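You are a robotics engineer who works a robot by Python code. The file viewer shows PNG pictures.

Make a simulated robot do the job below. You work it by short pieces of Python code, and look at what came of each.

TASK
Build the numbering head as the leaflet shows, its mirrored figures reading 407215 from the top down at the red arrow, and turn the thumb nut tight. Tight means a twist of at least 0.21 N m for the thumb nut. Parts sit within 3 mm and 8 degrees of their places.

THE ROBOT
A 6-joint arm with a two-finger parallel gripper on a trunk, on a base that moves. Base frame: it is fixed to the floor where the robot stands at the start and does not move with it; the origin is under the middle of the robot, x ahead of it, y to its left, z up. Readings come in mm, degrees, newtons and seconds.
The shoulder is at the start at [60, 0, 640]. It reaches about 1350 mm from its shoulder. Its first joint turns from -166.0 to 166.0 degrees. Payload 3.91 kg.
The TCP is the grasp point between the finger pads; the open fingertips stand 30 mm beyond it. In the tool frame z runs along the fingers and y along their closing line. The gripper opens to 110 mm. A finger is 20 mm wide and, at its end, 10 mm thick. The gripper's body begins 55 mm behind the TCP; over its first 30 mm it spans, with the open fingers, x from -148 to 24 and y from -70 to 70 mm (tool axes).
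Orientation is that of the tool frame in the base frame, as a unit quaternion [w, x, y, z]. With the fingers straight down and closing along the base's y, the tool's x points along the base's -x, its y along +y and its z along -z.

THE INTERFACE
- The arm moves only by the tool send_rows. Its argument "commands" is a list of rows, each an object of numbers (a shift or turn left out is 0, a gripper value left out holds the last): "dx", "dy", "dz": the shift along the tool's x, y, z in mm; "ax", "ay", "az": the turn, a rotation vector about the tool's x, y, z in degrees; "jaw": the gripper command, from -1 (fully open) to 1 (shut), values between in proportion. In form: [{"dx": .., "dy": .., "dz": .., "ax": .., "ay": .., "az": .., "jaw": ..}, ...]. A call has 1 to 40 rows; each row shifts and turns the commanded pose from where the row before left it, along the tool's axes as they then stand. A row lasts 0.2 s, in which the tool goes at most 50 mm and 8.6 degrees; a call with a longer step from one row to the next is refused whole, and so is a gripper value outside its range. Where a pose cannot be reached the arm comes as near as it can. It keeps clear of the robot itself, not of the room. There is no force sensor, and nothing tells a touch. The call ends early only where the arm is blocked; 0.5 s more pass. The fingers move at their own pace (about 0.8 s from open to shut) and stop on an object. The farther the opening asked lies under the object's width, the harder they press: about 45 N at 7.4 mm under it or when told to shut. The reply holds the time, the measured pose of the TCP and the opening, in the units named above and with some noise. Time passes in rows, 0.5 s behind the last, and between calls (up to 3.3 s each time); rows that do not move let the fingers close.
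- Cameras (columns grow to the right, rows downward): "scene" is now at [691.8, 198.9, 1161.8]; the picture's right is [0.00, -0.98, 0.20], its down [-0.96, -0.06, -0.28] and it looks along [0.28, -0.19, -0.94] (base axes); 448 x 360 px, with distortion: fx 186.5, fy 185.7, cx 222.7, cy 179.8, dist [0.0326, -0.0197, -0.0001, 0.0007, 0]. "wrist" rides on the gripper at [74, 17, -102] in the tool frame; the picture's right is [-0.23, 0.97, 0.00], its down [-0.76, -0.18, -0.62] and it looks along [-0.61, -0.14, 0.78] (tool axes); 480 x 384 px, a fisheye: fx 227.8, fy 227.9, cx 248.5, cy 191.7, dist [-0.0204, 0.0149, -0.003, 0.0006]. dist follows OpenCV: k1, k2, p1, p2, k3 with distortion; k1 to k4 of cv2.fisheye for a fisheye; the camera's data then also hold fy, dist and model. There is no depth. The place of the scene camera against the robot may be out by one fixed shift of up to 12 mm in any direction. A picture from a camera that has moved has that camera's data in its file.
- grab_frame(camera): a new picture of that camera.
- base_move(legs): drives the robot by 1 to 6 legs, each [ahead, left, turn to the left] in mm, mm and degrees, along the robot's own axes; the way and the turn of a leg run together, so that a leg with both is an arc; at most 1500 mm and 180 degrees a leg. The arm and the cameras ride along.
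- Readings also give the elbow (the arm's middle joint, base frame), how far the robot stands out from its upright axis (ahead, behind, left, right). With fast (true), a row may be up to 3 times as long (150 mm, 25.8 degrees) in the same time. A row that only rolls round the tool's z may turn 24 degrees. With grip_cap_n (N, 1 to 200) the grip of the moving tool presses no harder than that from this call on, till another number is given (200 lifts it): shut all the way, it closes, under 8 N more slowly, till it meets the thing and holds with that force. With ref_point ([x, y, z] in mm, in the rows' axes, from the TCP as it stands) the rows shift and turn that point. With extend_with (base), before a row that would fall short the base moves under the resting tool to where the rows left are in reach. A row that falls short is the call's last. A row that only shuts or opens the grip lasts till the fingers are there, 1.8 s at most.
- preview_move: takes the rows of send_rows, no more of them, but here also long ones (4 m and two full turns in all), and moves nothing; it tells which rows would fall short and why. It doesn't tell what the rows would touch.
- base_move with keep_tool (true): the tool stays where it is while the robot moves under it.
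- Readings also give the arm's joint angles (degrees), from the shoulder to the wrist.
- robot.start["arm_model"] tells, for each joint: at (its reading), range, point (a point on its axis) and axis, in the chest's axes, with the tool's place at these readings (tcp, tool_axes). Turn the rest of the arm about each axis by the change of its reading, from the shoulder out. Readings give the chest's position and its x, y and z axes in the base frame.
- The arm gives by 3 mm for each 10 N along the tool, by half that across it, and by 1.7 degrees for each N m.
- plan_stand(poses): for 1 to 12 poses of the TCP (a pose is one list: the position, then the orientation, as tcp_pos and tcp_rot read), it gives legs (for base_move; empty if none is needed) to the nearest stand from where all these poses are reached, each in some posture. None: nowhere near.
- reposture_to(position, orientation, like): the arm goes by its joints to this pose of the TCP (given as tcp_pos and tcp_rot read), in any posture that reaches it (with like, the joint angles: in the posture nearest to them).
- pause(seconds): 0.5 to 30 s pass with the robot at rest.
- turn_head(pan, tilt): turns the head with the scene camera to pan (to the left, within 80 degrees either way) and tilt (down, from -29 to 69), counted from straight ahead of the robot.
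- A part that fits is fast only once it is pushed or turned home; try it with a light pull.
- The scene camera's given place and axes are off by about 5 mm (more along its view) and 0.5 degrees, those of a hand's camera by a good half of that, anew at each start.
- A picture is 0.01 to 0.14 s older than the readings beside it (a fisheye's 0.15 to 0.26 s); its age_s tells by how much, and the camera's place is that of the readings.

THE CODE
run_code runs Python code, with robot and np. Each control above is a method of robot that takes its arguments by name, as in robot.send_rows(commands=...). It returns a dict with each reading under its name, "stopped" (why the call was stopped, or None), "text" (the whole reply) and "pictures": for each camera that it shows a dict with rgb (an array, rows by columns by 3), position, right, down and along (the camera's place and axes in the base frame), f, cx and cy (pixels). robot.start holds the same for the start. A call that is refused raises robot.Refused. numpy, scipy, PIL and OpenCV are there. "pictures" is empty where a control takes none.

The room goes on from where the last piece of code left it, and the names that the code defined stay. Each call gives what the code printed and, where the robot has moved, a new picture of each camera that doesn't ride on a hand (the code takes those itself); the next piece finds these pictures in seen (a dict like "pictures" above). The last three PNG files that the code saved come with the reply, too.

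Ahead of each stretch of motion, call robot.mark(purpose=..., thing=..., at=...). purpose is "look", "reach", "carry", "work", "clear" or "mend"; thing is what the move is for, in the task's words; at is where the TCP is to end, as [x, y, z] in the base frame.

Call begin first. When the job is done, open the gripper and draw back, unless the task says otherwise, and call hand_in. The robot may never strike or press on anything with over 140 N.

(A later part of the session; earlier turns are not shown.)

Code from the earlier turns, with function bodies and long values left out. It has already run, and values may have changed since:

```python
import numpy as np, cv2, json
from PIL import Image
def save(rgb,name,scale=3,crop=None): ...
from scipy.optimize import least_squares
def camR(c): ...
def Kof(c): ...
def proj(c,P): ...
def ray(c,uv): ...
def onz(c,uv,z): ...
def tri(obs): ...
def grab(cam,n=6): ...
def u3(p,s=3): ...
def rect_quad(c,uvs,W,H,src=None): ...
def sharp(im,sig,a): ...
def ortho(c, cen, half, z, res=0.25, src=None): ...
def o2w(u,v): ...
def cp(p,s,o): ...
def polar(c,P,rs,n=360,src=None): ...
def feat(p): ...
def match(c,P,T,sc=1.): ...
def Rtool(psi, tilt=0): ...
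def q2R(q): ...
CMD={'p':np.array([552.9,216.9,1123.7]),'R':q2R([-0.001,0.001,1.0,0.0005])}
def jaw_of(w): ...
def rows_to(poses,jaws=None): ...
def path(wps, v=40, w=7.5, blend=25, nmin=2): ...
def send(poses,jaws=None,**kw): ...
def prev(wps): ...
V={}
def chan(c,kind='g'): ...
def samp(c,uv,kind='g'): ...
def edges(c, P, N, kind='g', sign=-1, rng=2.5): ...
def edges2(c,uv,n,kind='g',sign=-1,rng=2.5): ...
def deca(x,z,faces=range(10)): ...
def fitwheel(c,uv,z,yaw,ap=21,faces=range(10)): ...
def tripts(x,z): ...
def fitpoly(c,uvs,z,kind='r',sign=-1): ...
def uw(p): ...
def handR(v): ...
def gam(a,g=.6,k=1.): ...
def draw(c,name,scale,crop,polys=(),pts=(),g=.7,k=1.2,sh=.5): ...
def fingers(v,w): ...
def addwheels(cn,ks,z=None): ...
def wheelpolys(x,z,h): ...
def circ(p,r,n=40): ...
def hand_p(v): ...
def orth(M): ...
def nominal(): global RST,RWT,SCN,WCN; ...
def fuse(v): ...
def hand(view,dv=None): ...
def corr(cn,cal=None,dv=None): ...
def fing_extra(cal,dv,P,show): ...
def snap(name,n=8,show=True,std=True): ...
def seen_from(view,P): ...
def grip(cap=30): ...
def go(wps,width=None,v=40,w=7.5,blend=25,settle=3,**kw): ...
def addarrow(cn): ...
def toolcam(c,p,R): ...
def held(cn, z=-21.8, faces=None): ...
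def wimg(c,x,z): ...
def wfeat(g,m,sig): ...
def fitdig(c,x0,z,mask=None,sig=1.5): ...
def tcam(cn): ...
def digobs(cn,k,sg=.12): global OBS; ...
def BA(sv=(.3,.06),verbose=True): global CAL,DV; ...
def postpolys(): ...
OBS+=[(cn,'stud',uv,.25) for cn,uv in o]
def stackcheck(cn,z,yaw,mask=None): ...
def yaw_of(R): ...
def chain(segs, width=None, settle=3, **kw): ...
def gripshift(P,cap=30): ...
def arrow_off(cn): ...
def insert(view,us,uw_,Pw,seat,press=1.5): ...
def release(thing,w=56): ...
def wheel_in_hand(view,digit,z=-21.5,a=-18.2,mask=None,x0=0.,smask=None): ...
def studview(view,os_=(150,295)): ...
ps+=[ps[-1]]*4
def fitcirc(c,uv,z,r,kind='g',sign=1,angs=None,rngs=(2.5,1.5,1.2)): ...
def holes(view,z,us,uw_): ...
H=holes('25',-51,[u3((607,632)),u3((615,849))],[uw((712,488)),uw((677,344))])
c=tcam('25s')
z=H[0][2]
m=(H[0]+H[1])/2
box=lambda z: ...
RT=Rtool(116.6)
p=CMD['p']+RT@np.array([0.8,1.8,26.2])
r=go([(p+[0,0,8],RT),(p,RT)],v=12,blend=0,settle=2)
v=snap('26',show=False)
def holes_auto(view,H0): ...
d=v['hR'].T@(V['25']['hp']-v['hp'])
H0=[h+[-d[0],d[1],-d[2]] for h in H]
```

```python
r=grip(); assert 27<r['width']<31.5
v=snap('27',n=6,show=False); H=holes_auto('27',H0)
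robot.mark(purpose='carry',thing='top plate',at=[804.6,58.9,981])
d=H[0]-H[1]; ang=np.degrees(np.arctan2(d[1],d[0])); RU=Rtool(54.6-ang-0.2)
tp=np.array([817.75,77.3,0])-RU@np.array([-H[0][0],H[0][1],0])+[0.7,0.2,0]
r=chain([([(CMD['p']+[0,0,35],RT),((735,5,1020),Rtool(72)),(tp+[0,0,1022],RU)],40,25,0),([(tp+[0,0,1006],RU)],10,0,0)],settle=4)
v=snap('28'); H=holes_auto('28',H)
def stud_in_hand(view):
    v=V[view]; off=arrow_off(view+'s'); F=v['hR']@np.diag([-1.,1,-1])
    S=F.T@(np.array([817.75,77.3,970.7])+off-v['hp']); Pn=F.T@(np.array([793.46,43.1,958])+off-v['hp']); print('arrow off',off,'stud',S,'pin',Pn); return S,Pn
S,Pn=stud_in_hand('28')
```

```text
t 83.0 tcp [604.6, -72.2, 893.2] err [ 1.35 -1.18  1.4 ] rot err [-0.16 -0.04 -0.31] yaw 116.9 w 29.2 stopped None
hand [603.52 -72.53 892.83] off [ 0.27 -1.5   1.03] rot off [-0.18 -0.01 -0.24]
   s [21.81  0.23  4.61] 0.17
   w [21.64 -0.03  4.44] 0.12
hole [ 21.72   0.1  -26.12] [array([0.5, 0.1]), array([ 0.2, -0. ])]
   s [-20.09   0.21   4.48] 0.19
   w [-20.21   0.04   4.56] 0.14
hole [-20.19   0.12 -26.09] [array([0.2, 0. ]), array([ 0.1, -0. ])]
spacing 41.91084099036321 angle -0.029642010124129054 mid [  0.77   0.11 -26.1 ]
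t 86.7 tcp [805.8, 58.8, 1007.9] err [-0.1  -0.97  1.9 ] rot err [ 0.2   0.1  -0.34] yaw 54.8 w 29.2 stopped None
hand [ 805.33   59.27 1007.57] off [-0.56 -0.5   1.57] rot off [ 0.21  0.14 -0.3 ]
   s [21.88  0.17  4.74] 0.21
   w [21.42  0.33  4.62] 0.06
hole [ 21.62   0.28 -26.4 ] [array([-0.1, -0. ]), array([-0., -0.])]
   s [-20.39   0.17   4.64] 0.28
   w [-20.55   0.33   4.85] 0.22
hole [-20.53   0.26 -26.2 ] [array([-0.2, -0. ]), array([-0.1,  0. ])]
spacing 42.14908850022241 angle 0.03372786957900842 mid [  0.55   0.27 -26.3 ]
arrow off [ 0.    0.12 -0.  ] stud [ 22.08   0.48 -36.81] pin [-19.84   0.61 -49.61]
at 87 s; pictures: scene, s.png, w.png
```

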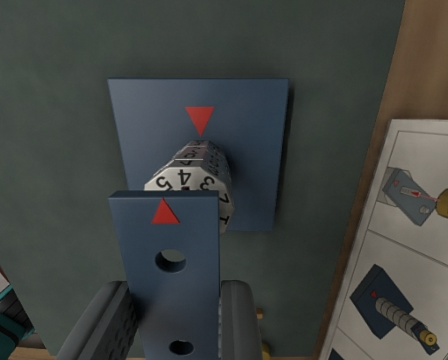

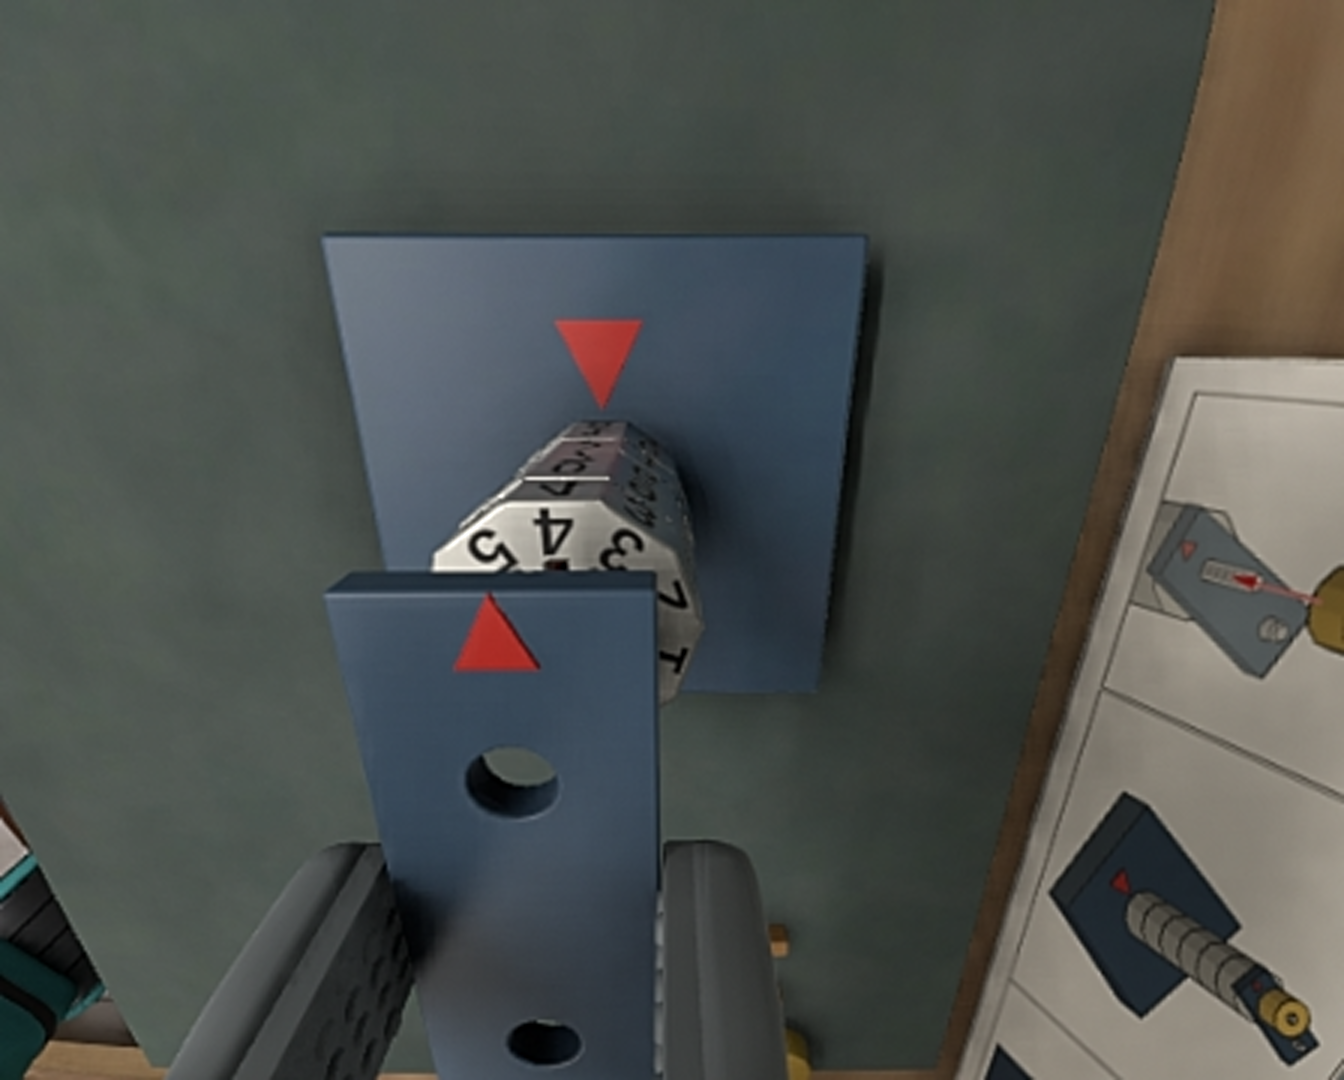

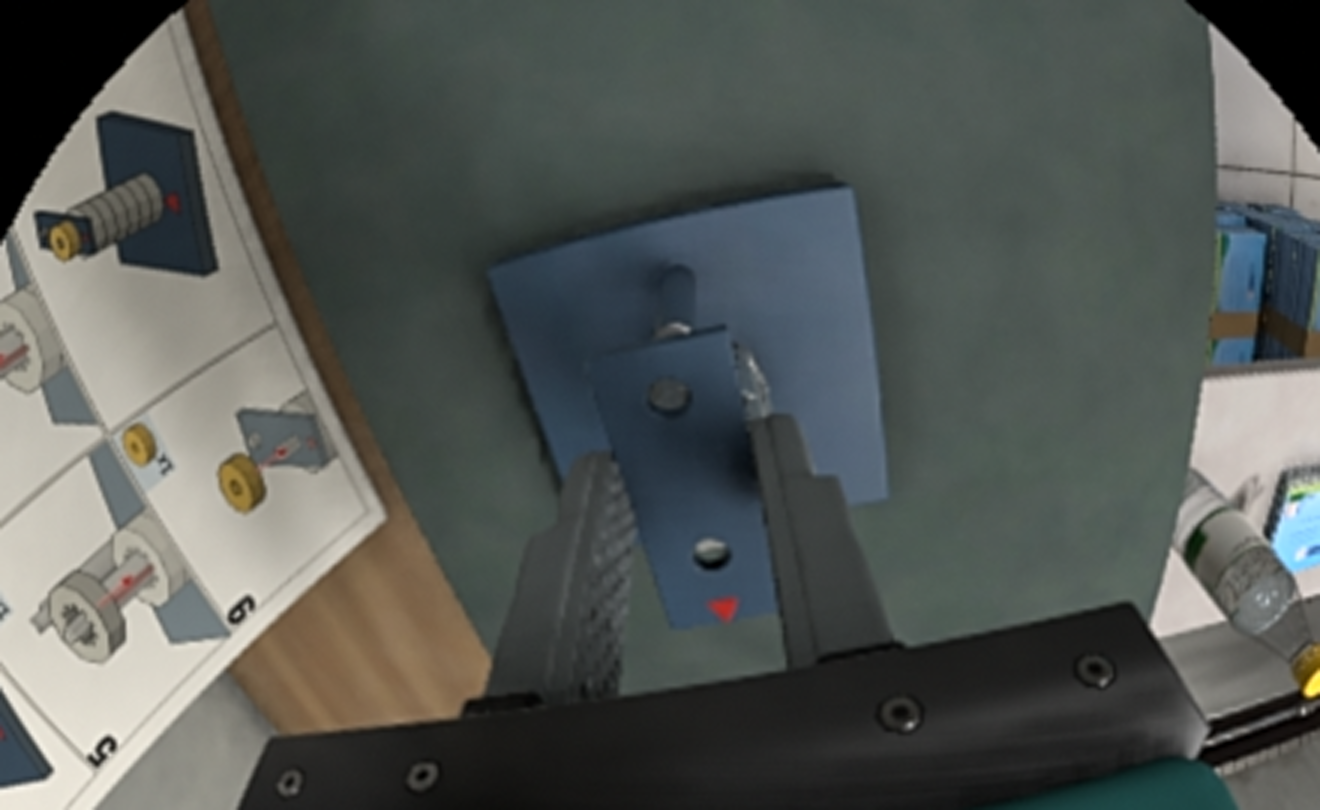

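```python
p=CMD['p']+RU@np.array([-0.4,0.35,0])
r=go([(p-[0,0,2],RU),(p-[0,0,10],RU)],v=5,blend=0,settle=2)
v=snap('29',show=False); S,Pn=stud_in_hand('29')
c=tcam('29s')
a=draw(c,None,5,(100,170,240,360),[circ(h,4.5) for h in H]+[circ(S,3.2)],k=1.8); b=draw(tcam('29w'),None,7,(205,90,295,226),[circ(h,4.5) for h in H]+[circ(Pn,3)],k=1.6)
Image.fromarray(np.hstack([a,b[:950]])).save('a.png')
```

```text
t 88.3 tcp [804.9, 59.1, 998.2] err [-0.95 -1.2   2.2 ] rot err [ 0.2   0.1  -0.34] yaw 54.8 w 29.2 stopped None
hand [805.43  59.53 998.1 ] off [-0.42 -0.77  2.1 ] rot off [ 0.21  0.15 -0.31]
arrow off [-0.15 -0.56 -0.  ] stud [ 21.15   0.09 -27.34] pin [-20.77   0.22 -40.15]
at 88 s; pictures: scene, a.png
```

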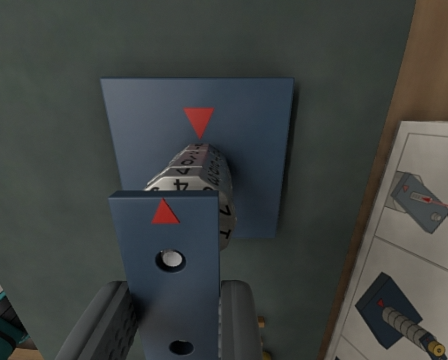

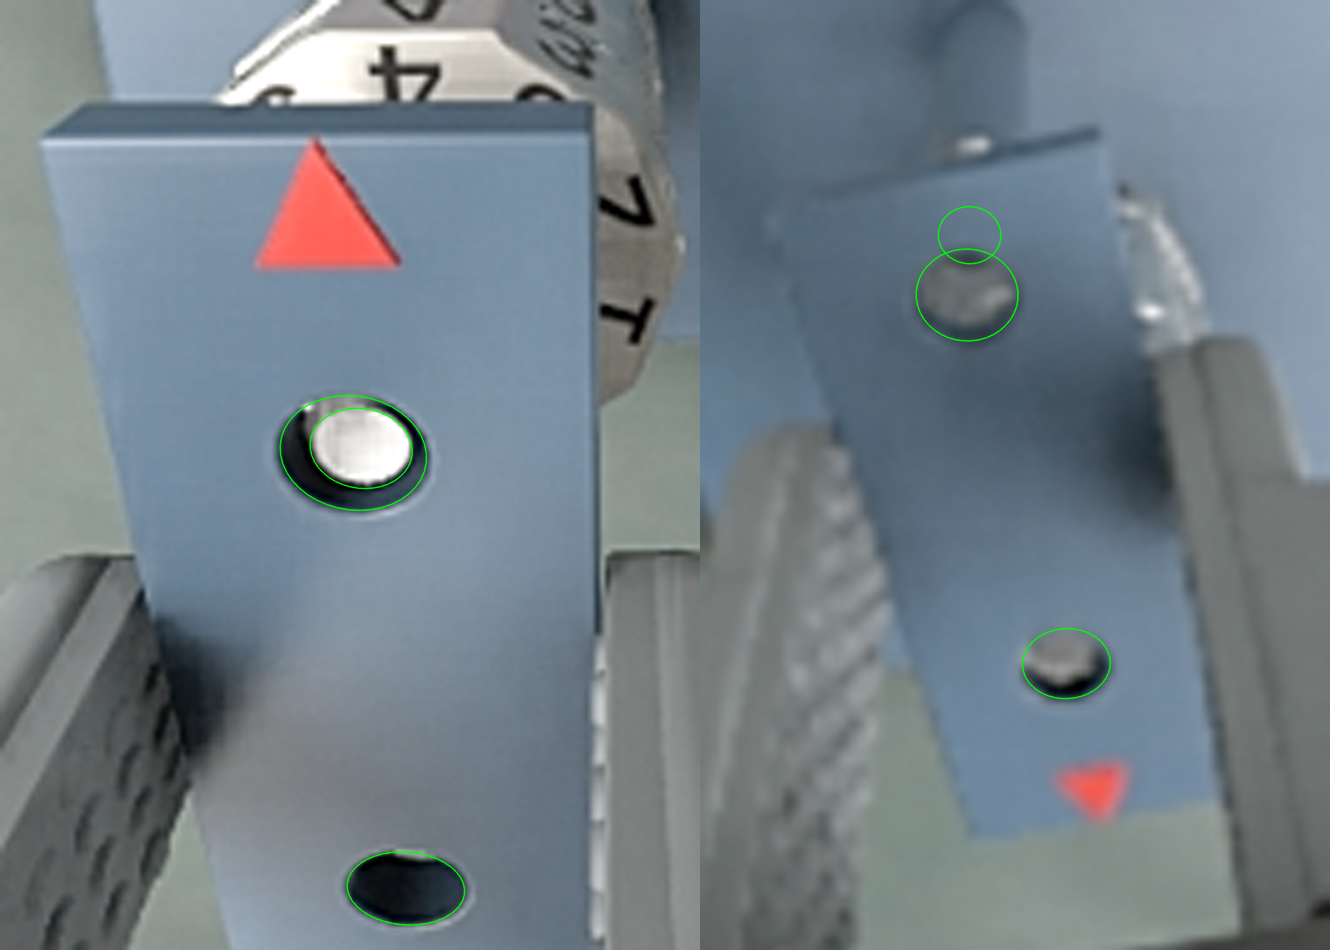

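```python
p=CMD['p']+RU@np.array([0.2,0,0]); p[2]=977.2
r=go([(p,RU)],v=5,blend=0,settle=1)
v=snap('30',show=False); S,Pn=stud_in_hand('30')
a=draw(tcam('30s'),None,5,(100,170,240,360),[circ(h,4.5) for h in H]+[circ(S,3.2)],k=1.8); b=draw(tcam('30w'),None,7,(205,90,295,226),[circ(h,4.5) for h in H]+[circ(Pn,3)],k=1.6)
Image.fromarray(np.hstack([a,b[:950]])).save('a.png')
```

```text
t 89.8 tcp [804.1, 59.1, 981.1] err [-1.63 -1.04  3.9 ] rot err [ 0.31 -0.1  -0.34] yaw 54.8 w 29.2 stopped None
hand [804.27  59.24 980.97] off [-1.46 -0.9   3.77] rot off [ 0.21 -0.04 -0.3 ]
arrow off [-0.4  -0.49 -0.  ] stud [ 21.89  -0.49 -10.28] pin [-20.06  -0.37 -22.96]
at 90 s; pictures: scene, a.png
```

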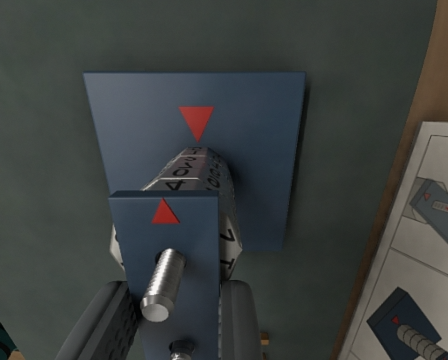

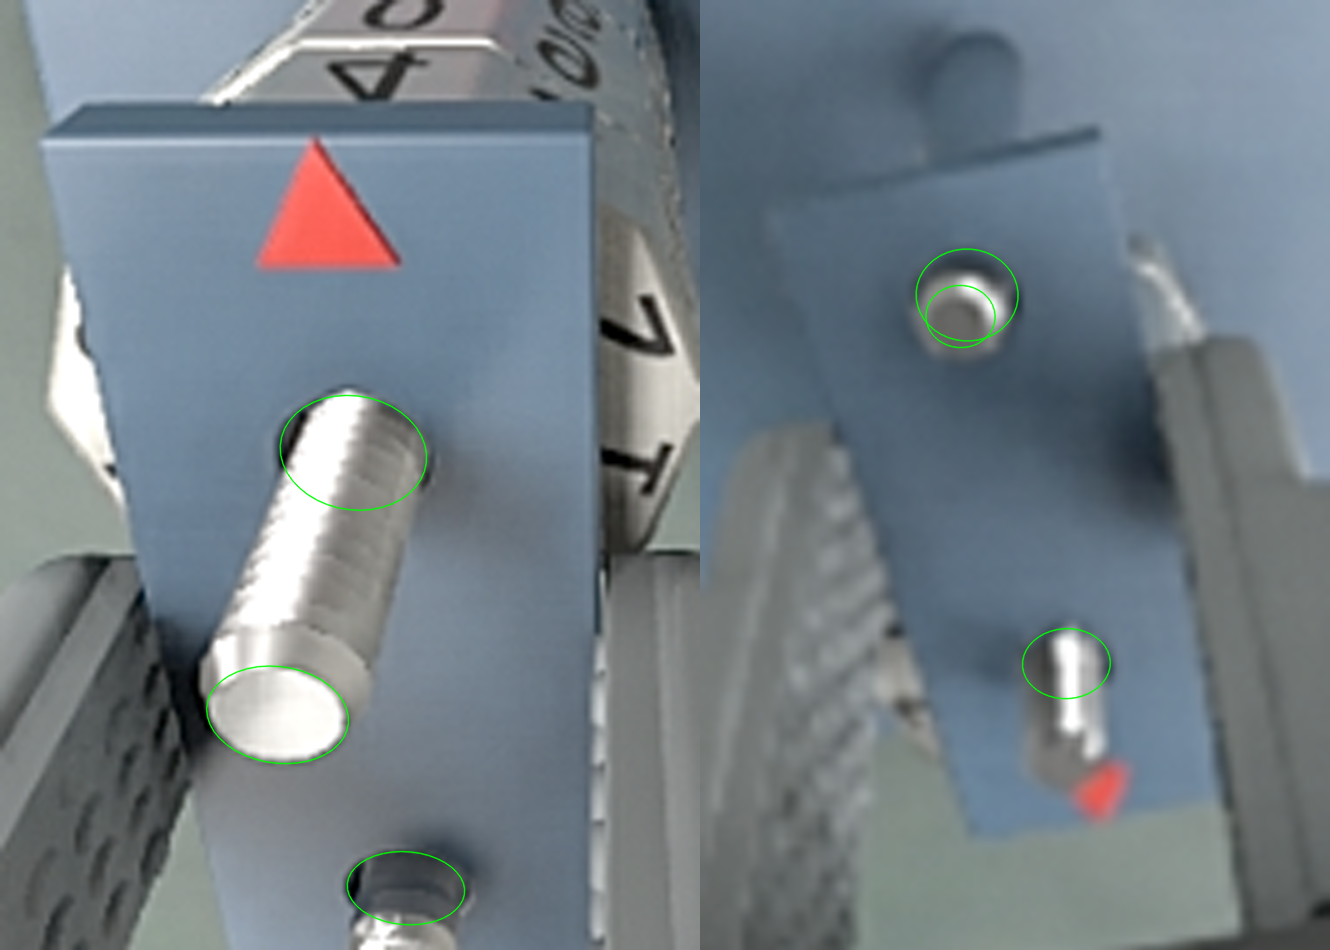

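```python
Pn_,e=tri([(corr('18w'),uw((96,195))),(corr('19w'),uw((73,315))),(corr('20w'),u3((58,231),2)),(corr('0as'),u3((1160,668))),(corr('0bs'),u3((529,842)))]); print(Pn_,e)
r=release('top plate',46); assert r['width']>42
robot.mark(purpose='reach',thing='thumb nut',at=[float(Pn_[0]),float(Pn_[1]),895])
RN=Rtool(80)
r=go([((805,58,1025),RU),((760,-60,1015),Rtool(66)),((Pn_[0]+1,Pn_[1]+4,960),RN),((Pn_[0]+.5,Pn_[1],918),RN)],blend=20,settle=4)
v=snap('31')
```

```text
[ 717.27 -174.13  875.83] [array([-2.2, -0.3]), array([ 0.8, -0.3]), array([-0.8,  0.2]), array([-0.8, -0.2]), array([-0.1, -0.3])]
t 90.6 tcp [805.0, 58.6, 979.9] err [-0.73 -1.54  1.7 ] rot err [ 0.15 -0.05 -0.08] yaw 54.5 w 46.1 stopped None
t 94.3 tcp [715.6, -172.5, 920.1] err [-2.17  1.63  2.1 ] rot err [-0.07  0.09 -0.02] yaw 80.0 w 46.1 stopped None
hand [ 715.67 -173.29  919.06] off [-2.11  0.83  1.06] rot off [-0.18  0.13  0.02]
at 94 s; pictures: scene, s.png, w.png
```

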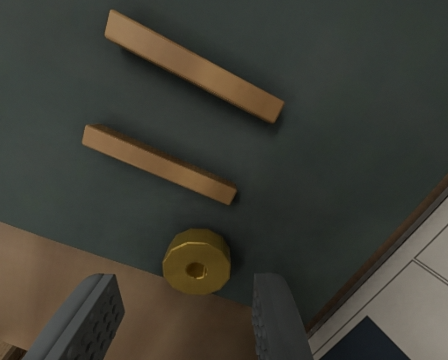

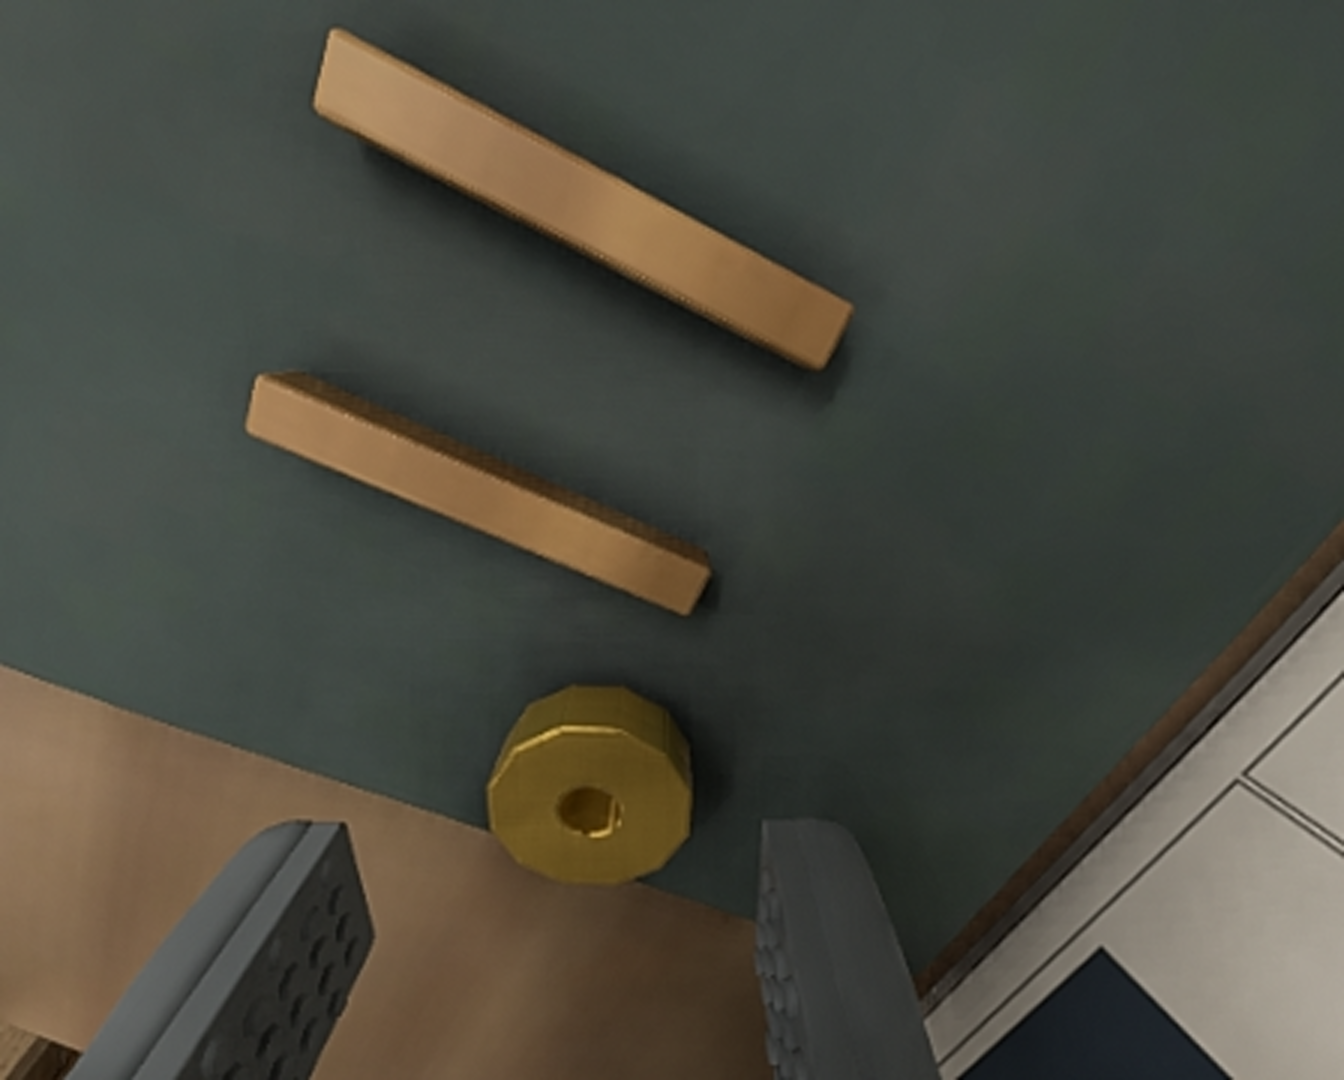

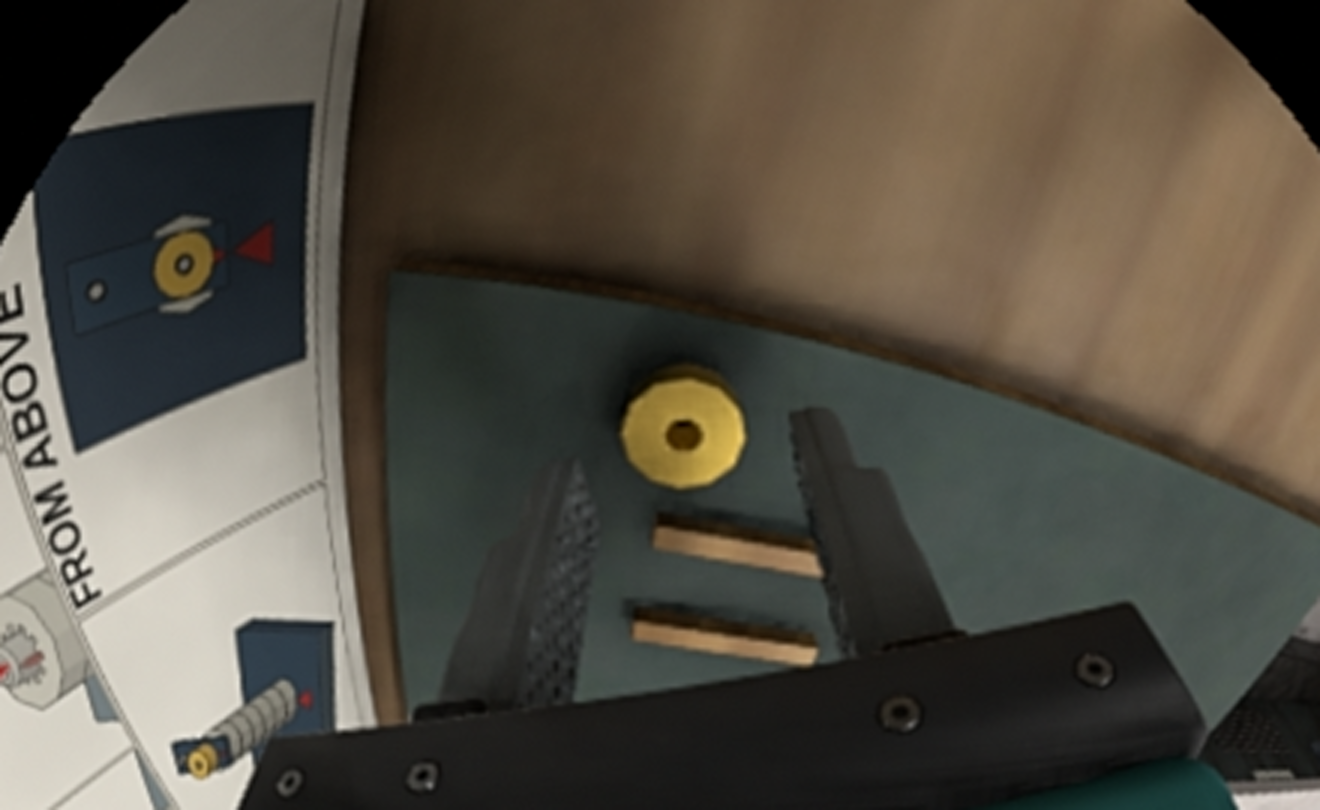

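```python
def dodec(x,z,faces=range(12)):
    cx,cy,ap,yaw=x; P=[];N=[]
    for k in faces:
        a=np.radians(yaw+30*k); n=np.array([np.cos(a),np.sin(a),0]); t=np.array([-n[1],n[0],0])
        for s in np.linspace(-.2,.2,5): P.append(np.array([cx,cy,z])+ap*n+ap*s*t); N.append(n)
    return np.array(P),np.array(N)
def fitnut(c,x,z,faces=range(12),kind='g'):
    x=np.array(x,float)
    for rng in (3,2,1.5,1.2):
        P,N=dodec(x,z,faces); e,n,st=edges(c,P,N,kind,rng=rng); w=(st>0.2*np.median(st))*1.
        f=lambda x:((proj(c,dodec(x,z,faces)[0])-e)*n).sum(1)*w
        x=least_squares(f,x,loss='soft_l1',f_scale=.2).x
    return x,round(float(np.std(f(x))),2),proj(c,[x[0],x[1],z])[0]
def nutpolys(x,z,h):
    a=np.radians(x[3]+15+30*np.arange(13)); r=x[2]/np.cos(np.radians(15))
    top=np.c_[x[0]+r*np.cos(a),x[1]+r*np.sin(a),np.full(13,z)]
    return [top,top-[0,0,h],circ([x[0],x[1],z],4.5)]
Pq,e=tri([(tcam('31s'),u3((590,808))),(tcam('31w'),uw((684,432)))]); print(Pq,e)
ims=[]
for cn,crop,sc in (('31s',(150,215,245,305),8),('31w',(218,112,278,172),12)):
    c=tcam(cn); x,e,p=fitnut(c,[Pq[0],Pq[1],15,0],Pq[2]); print(cn,x,e); ims.append(draw(c,None,sc,crop,nutpolys(x,Pq[2],12),k=1.5))
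Image.fromarray(np.hstack(ims)).save('a.png')
```

```text
[ -3.05  -1.15 -43.8 ] [array([-0.9, -0.1]), array([-0.5,  0. ])]
31s [-3.52 -1.46 14.69 -3.35] 0.31
31w [-2.21 -1.18 14.51 -2.19] 0.11
at 94 s; pictures: a.png
```

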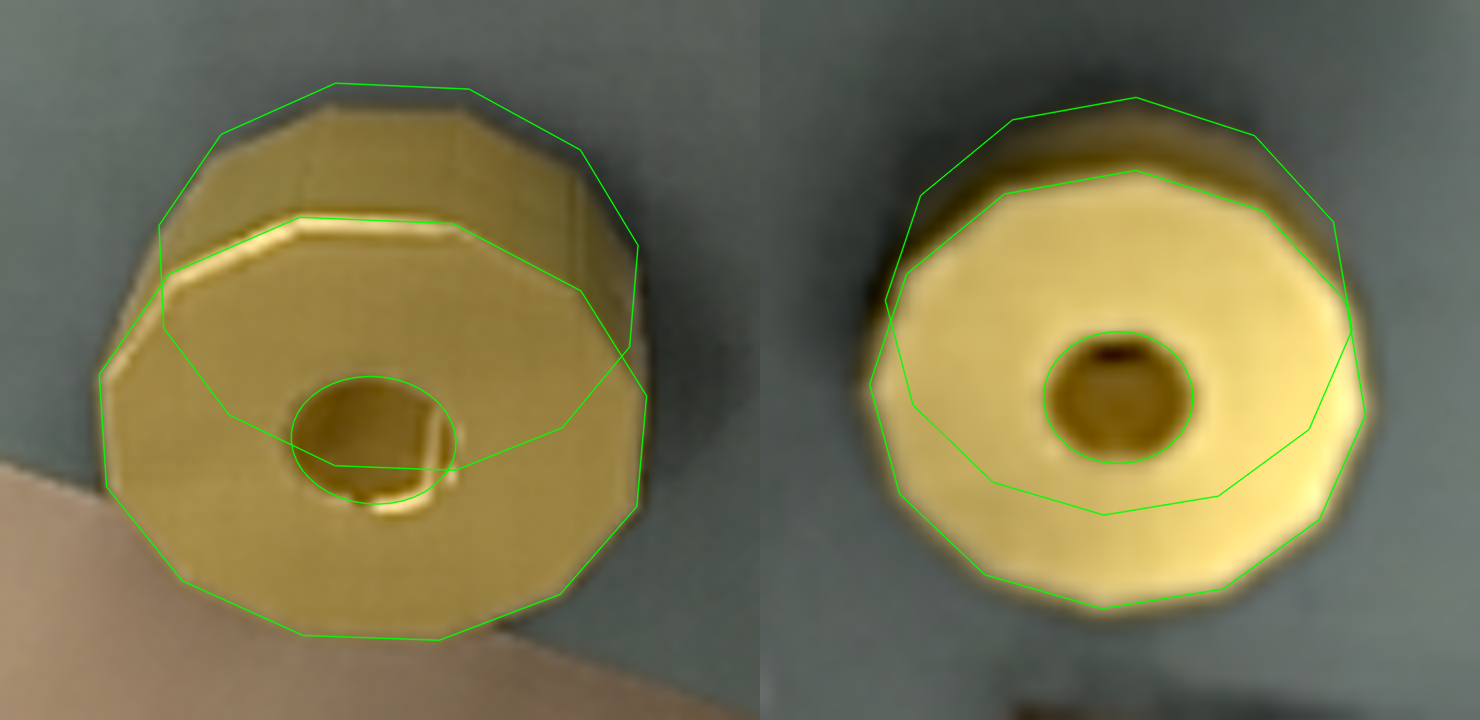

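```python
draw(corr('18w'),'b.png',12,(30,30,90,100),k=1.5)
p=CMD['p']+RN@np.array([2.2,-0.9,21.2]); RN=Rtool(77.4)
r=go([(p+[0,0,9],RN),(p,RN)],v=12,blend=0,settle=1)
r=grip(); assert 26<r['width']<31
v=snap('32',show=False)
def nut_in_hand(view,z=-22.,show=True,x0=(0,0),yaw=0,sf=(0,1,2,3,9,10,11)):
    o=[];ims=[]
    for cam in 'sw':
        c=tcam(view+cam); x,e,p=fitnut(c,[x0[0],x0[1],14.5,yaw],z,faces=range(12) if cam=='w' else [0,1,2,4,5,6,7,8,10,11]); print(cam,x,e)
        xb,eb,pb=fitcirc(c,p,z,4.4); print('   bore',xb,eb); o.append((c,p,pb))
        u=np.round(p).astype(int); h=55 if cam=='s' else 33; u[1]=min(u[1],360-h)
        ims.append(draw(c,None,6 if cam=='s' else 10,(u[0]-h,u[1]-h,u[0]+h,u[1]+h),nutpolys(x,z,10),k=1.5))
    P,e=tri([(c,p) for c,p,pb in o]); Pb,eb=tri([(c,pb) for c,p,pb in o]); print('outline',P,'bore',Pb)
    if show: Image.fromarray(np.hstack(ims)).save('a.png')
    return P,Pb
Pn1,Pb1=nut_in_hand('32')
```

```text
t 95.5 tcp [718.3, -177.5, 900.1] err [ 0.02 -1.05  3.3 ] rot err [ 0.   0.  -0.1] yaw 77.5 w 46.1 stopped None
t 96.5 tcp [718.6, -177.7, 899.9] err [ 0.32 -1.25  3.1 ] rot err [-0.09 -0.07 -0.1 ] yaw 77.5 w 29.3 stopped None
hand [ 718.55 -176.91  899.63] off [ 0.27 -0.46  2.83] rot off [-0.2   0.   -0.08]
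s [ 0.16 -0.22 14.84  5.81] 0.48
   bore [0.38 0.12 4.16] 0.46
w [-0.53  0.35 14.18  0.19] 0.23
   bore [-0.53  0.52  4.36] 0.14
outline [ -0.35   0.1  -22.37] bore [ -0.28   0.36 -22.45]
at 97 s; pictures: scene, b.png, a.png
```

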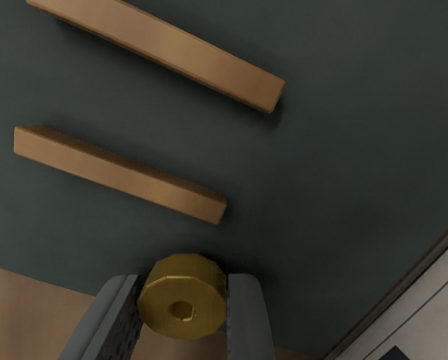

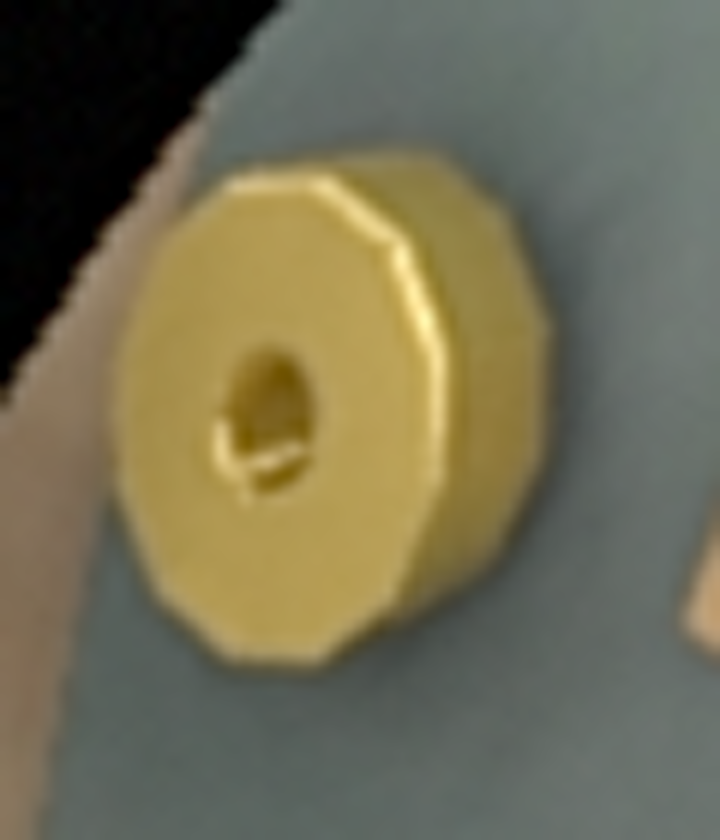

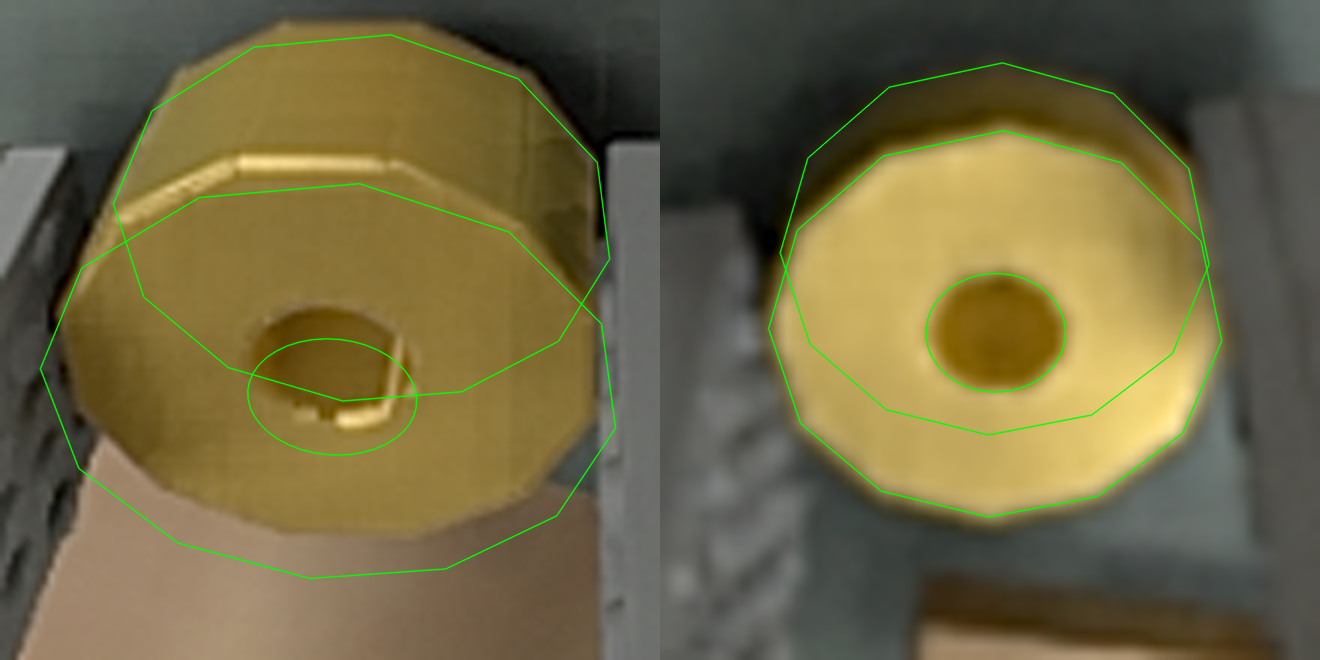

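```python
Pn1,Pb1=nut_in_hand('32',z=-23.7,x0=(0.4,0.1))
print(robot.preview_move(commands=rows_to([(np.array([760,-60,1020.]),Rtool(120)),(np.array([817.7,77.3,1015.]),Rtool(172)),(np.array([817.7,77.3,995.]),Rtool(20)),(np.array([817.7,77.3,995.]),Rtool(-158))]))['text'])
```

```text
s [ 0.26  0.43 14.85 -2.16] 0.38
   bore [0.48 0.26 4.18] 0.45
w [ 0.5   0.12 14.37  0.17] 0.23
   bore [0.5  0.29 4.42] 0.14
outline [  0.44   0.26 -23.56] bore [  0.49   0.28 -23.7 ]
every row is in reach
at 97 s; pictures: scene, a.png
```

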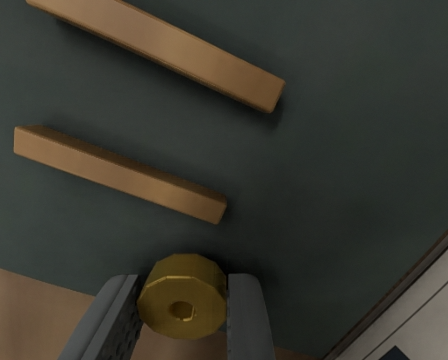

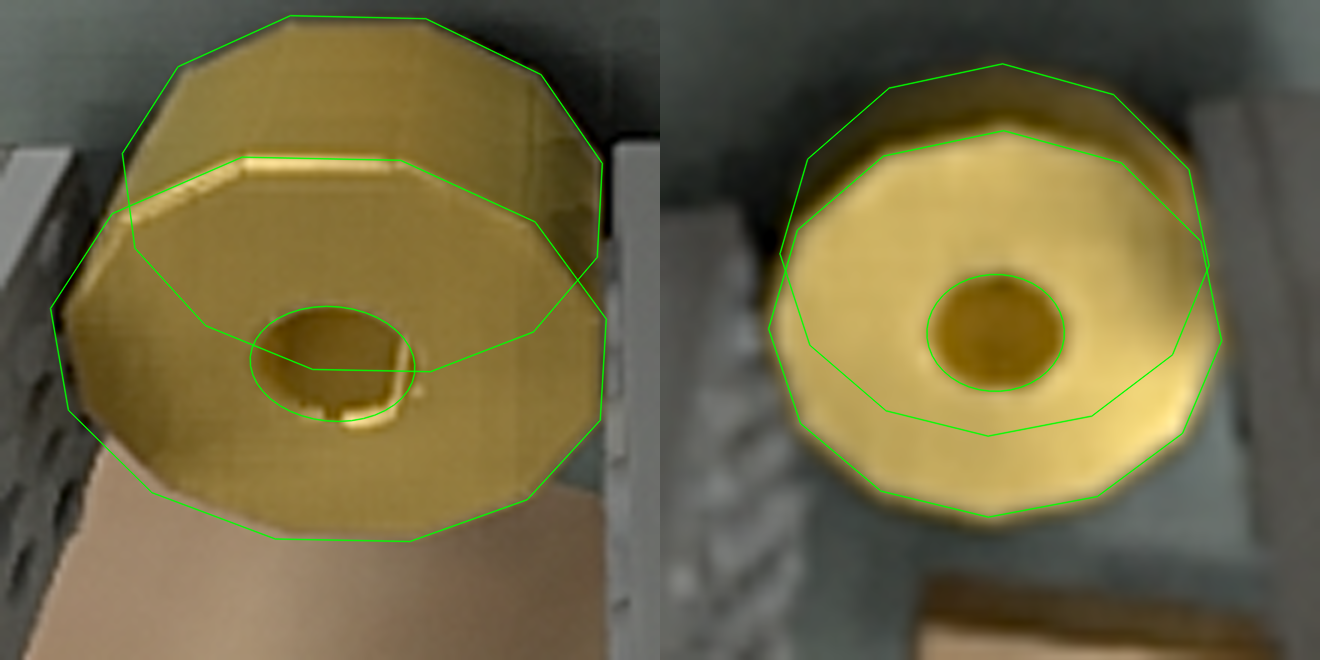

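```python
robot.mark(purpose='carry',thing='thumb nut',at=[817.7,77.3,1005])
PSI=170.; RV=Rtool(PSI)
tp=np.array([817.75,77.3,0])-RV@np.array([-.45,.25,0])+[0.7,0,0]
r=chain([([(CMD['p']+[0,0,35],RN),((768,-45,1024),Rtool(122)),(tp+[0,0,1026],RV)],40,25,0),([(tp+[0,0,1012],RV)],10,0,0)],settle=4)
print(r['joint angles'])
v=snap('33')
```

```text
t 101.4 tcp [819.0, 76.6, 1014.9] err [ 0.06 -0.87  2.9 ] rot err [ 0.23 -0.02 -0.02] yaw 170.0 w 29.3 stopped None
[-5.7, 16.0, 0.0, 76.0, 0.2, 87.6, -164.2]
hand [ 818.65   75.73 1014.4 ] off [-0.28 -1.73  2.4 ] rot off [0.18 0.04 0.13]
at 101 s; pictures: scene, s.png, w.png
```

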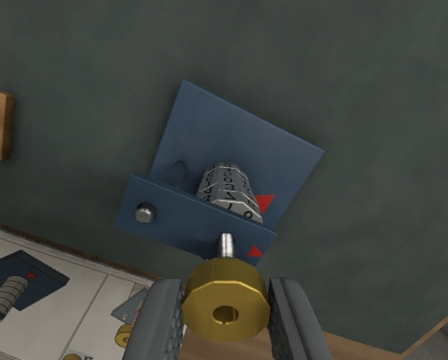

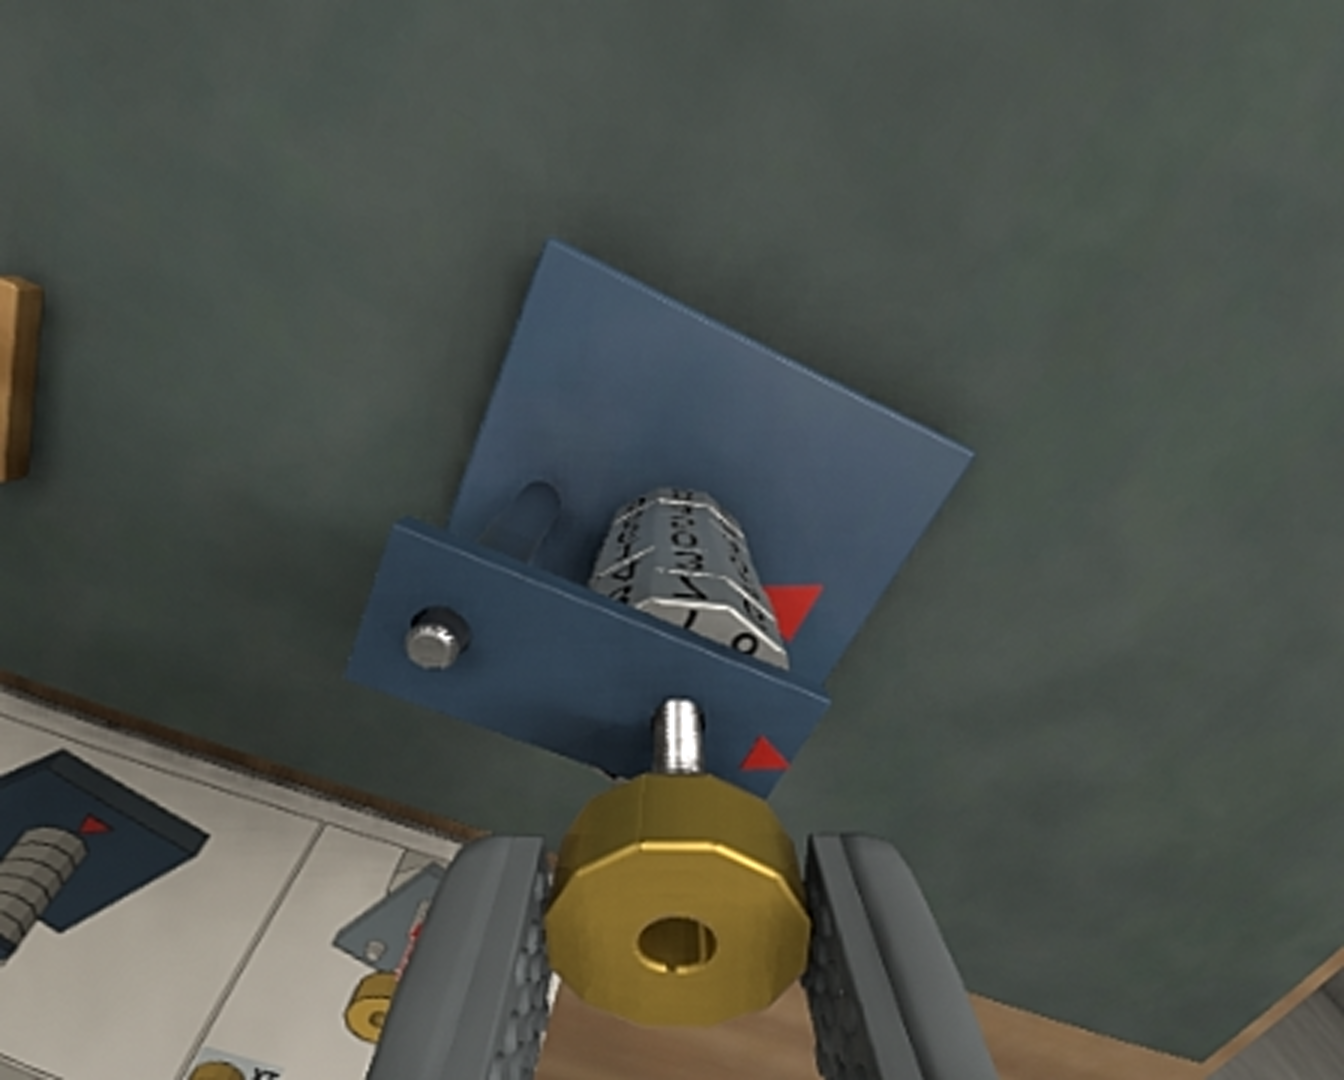

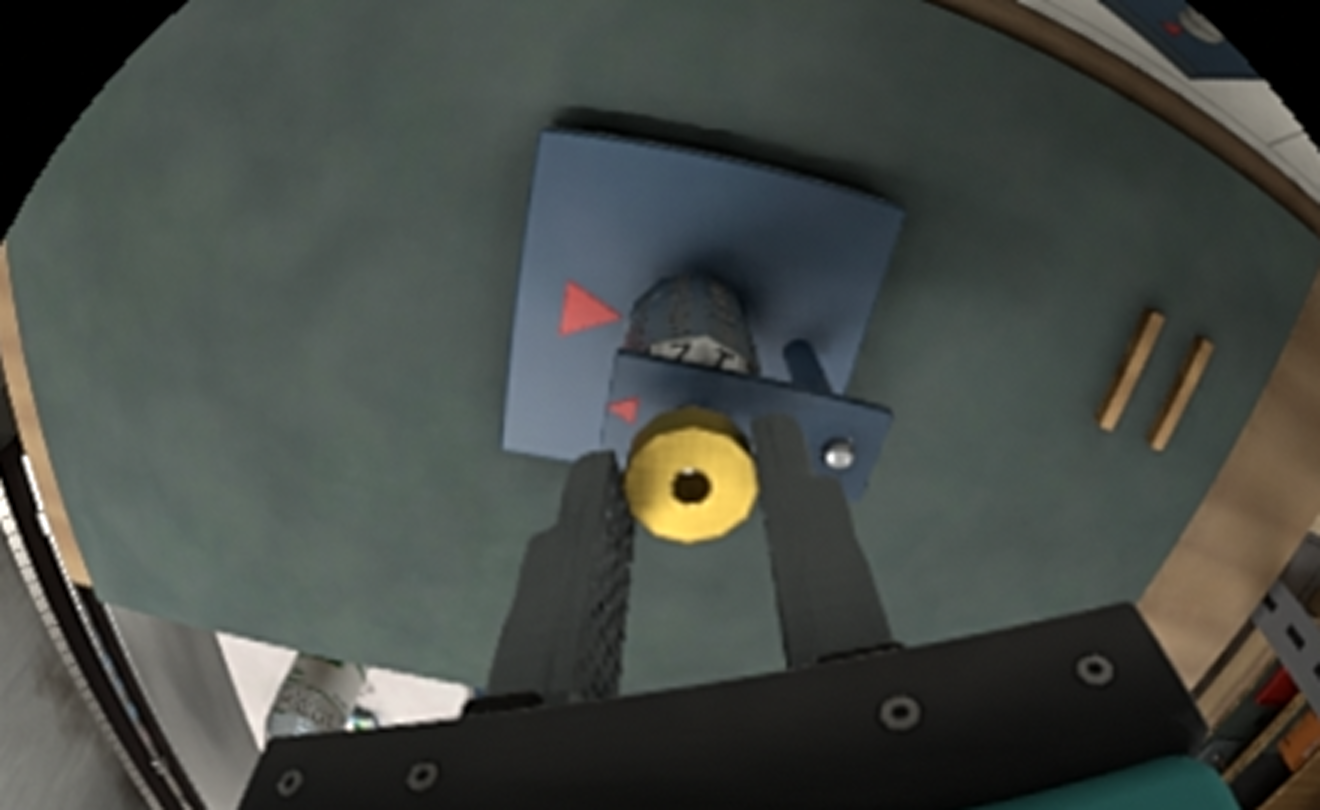

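```python
Pn1,Pb1=nut_in_hand('33',z=-23.65,x0=(0.45,0.25),show=False)
v=V['33']; F=v['hR']@np.diag([-1.,1,-1]); T_=lambda P:F.T@(np.array(P)-v['hp'])
off=arrow_off('33w'); print('arrow (wrist)',off,'stud',T_(np.array([817.75,77.3,970.7])+off))
Pp,e=tri([(tcam('33s'),u3((433,649))),(tcam('33w'),uw((837,457)))]); print('pin',Pp,e,'expected',T_([793.46,43.1,958]))
print('stud from pin',Pp+T_([817.75,77.3,970.7])-T_([793.46,43.1,958]))
S=T_(np.array([817.75,77.3,970.7])+off)
po=[circ(S-[0,0,15.9],4.5),circ(S-[0,0,8],4),circ(T_(np.array([793.46,43.1,958])+off),2.7)]
draw(tcam('33s'),'a.png',8,(125,190,280,290),po,k=1.5)
```

```text
s [ 0.68  0.55 14.54 -1.44] 0.3
   bore [0.56 0.39 4.23] 0.47
w [ 0.6  -0.02 14.19 -0.46] 0.2
   bore [0.68 0.02 4.23] 0.3
outline [  0.61   0.27 -23.66] bore [  0.63   0.21 -23.57]
arrow (wrist) [-0.27 -0.43 -0.  ] stud [  1.39  -0.78 -43.7 ]
pin [ 18.9   36.72 -55.42] [array([0.9, 0.1]), array([0.5, 0.1])] expected [ 19.1   36.73 -56.27]
stud from pin [  1.    -1.26 -42.86]
at 101 s; pictures: a.png
```

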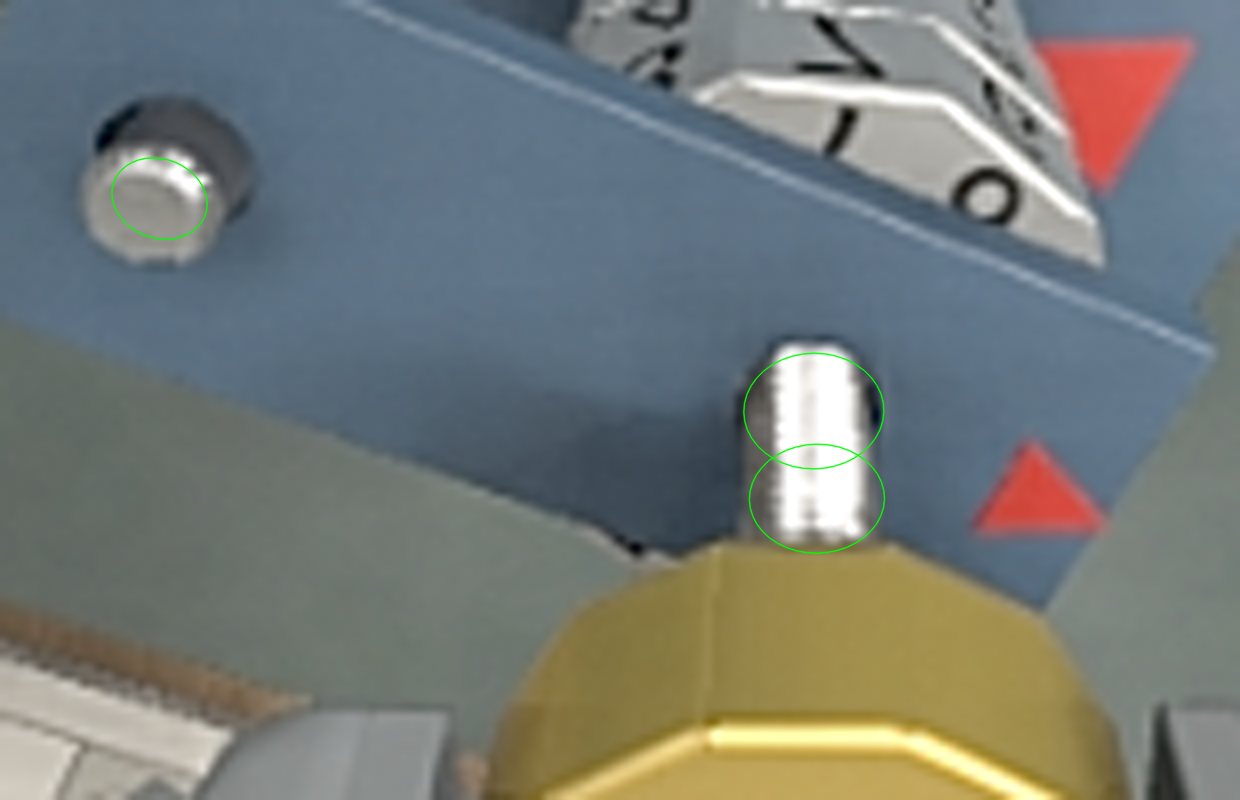

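```python
p=CMD['p']+RV@np.array([-0.7,-1.1,0])
r=go([(p-[0,0,2.5],RV),(p-[0,0,9.5],RV)],v=3.5,blend=0,settle=2)
v=snap('34',show=False)
def base_in_hand(view,cam='w'):
    v=V[view]; F=v['hR']@np.diag([-1.,1,-1]); off=arrow_off(view+cam); S=F.T@(np.array([817.75,77.3,970.7])+off-v['hp']); print('arrow',off,'stud',S); return S
S=base_in_hand('34'); Pn1,Pb1=nut_in_hand('34',z=-23.65,x0=(0.6,0.25))
```

```text
t 102.9 tcp [817.7, 77.7, 1005.2] err [-0.74 -0.97  2.7 ] rot err [ 0.23 -0.02 -0.02] yaw 170.0 w 29.3 stopped None
hand [ 817.68   77.15 1005.52] off [-0.76 -1.52  3.02] rot off [0.11 0.04 0.13]
arrow [-0.95 -0.42 -0.  ] stud [  0.85   0.49 -34.82]
s [ 0.89  0.5  14.39 -0.13] 0.21
   bore [0.58 0.39 4.23] 0.45
w [ 0.57 -0.02 14.18 -0.2 ] 0.19
   bore [ 0.51 -0.01  4.34] 0.22
outline [  0.65   0.23 -23.78] bore [  0.52   0.19 -23.67]
at 103 s; pictures: scene, a.png
```

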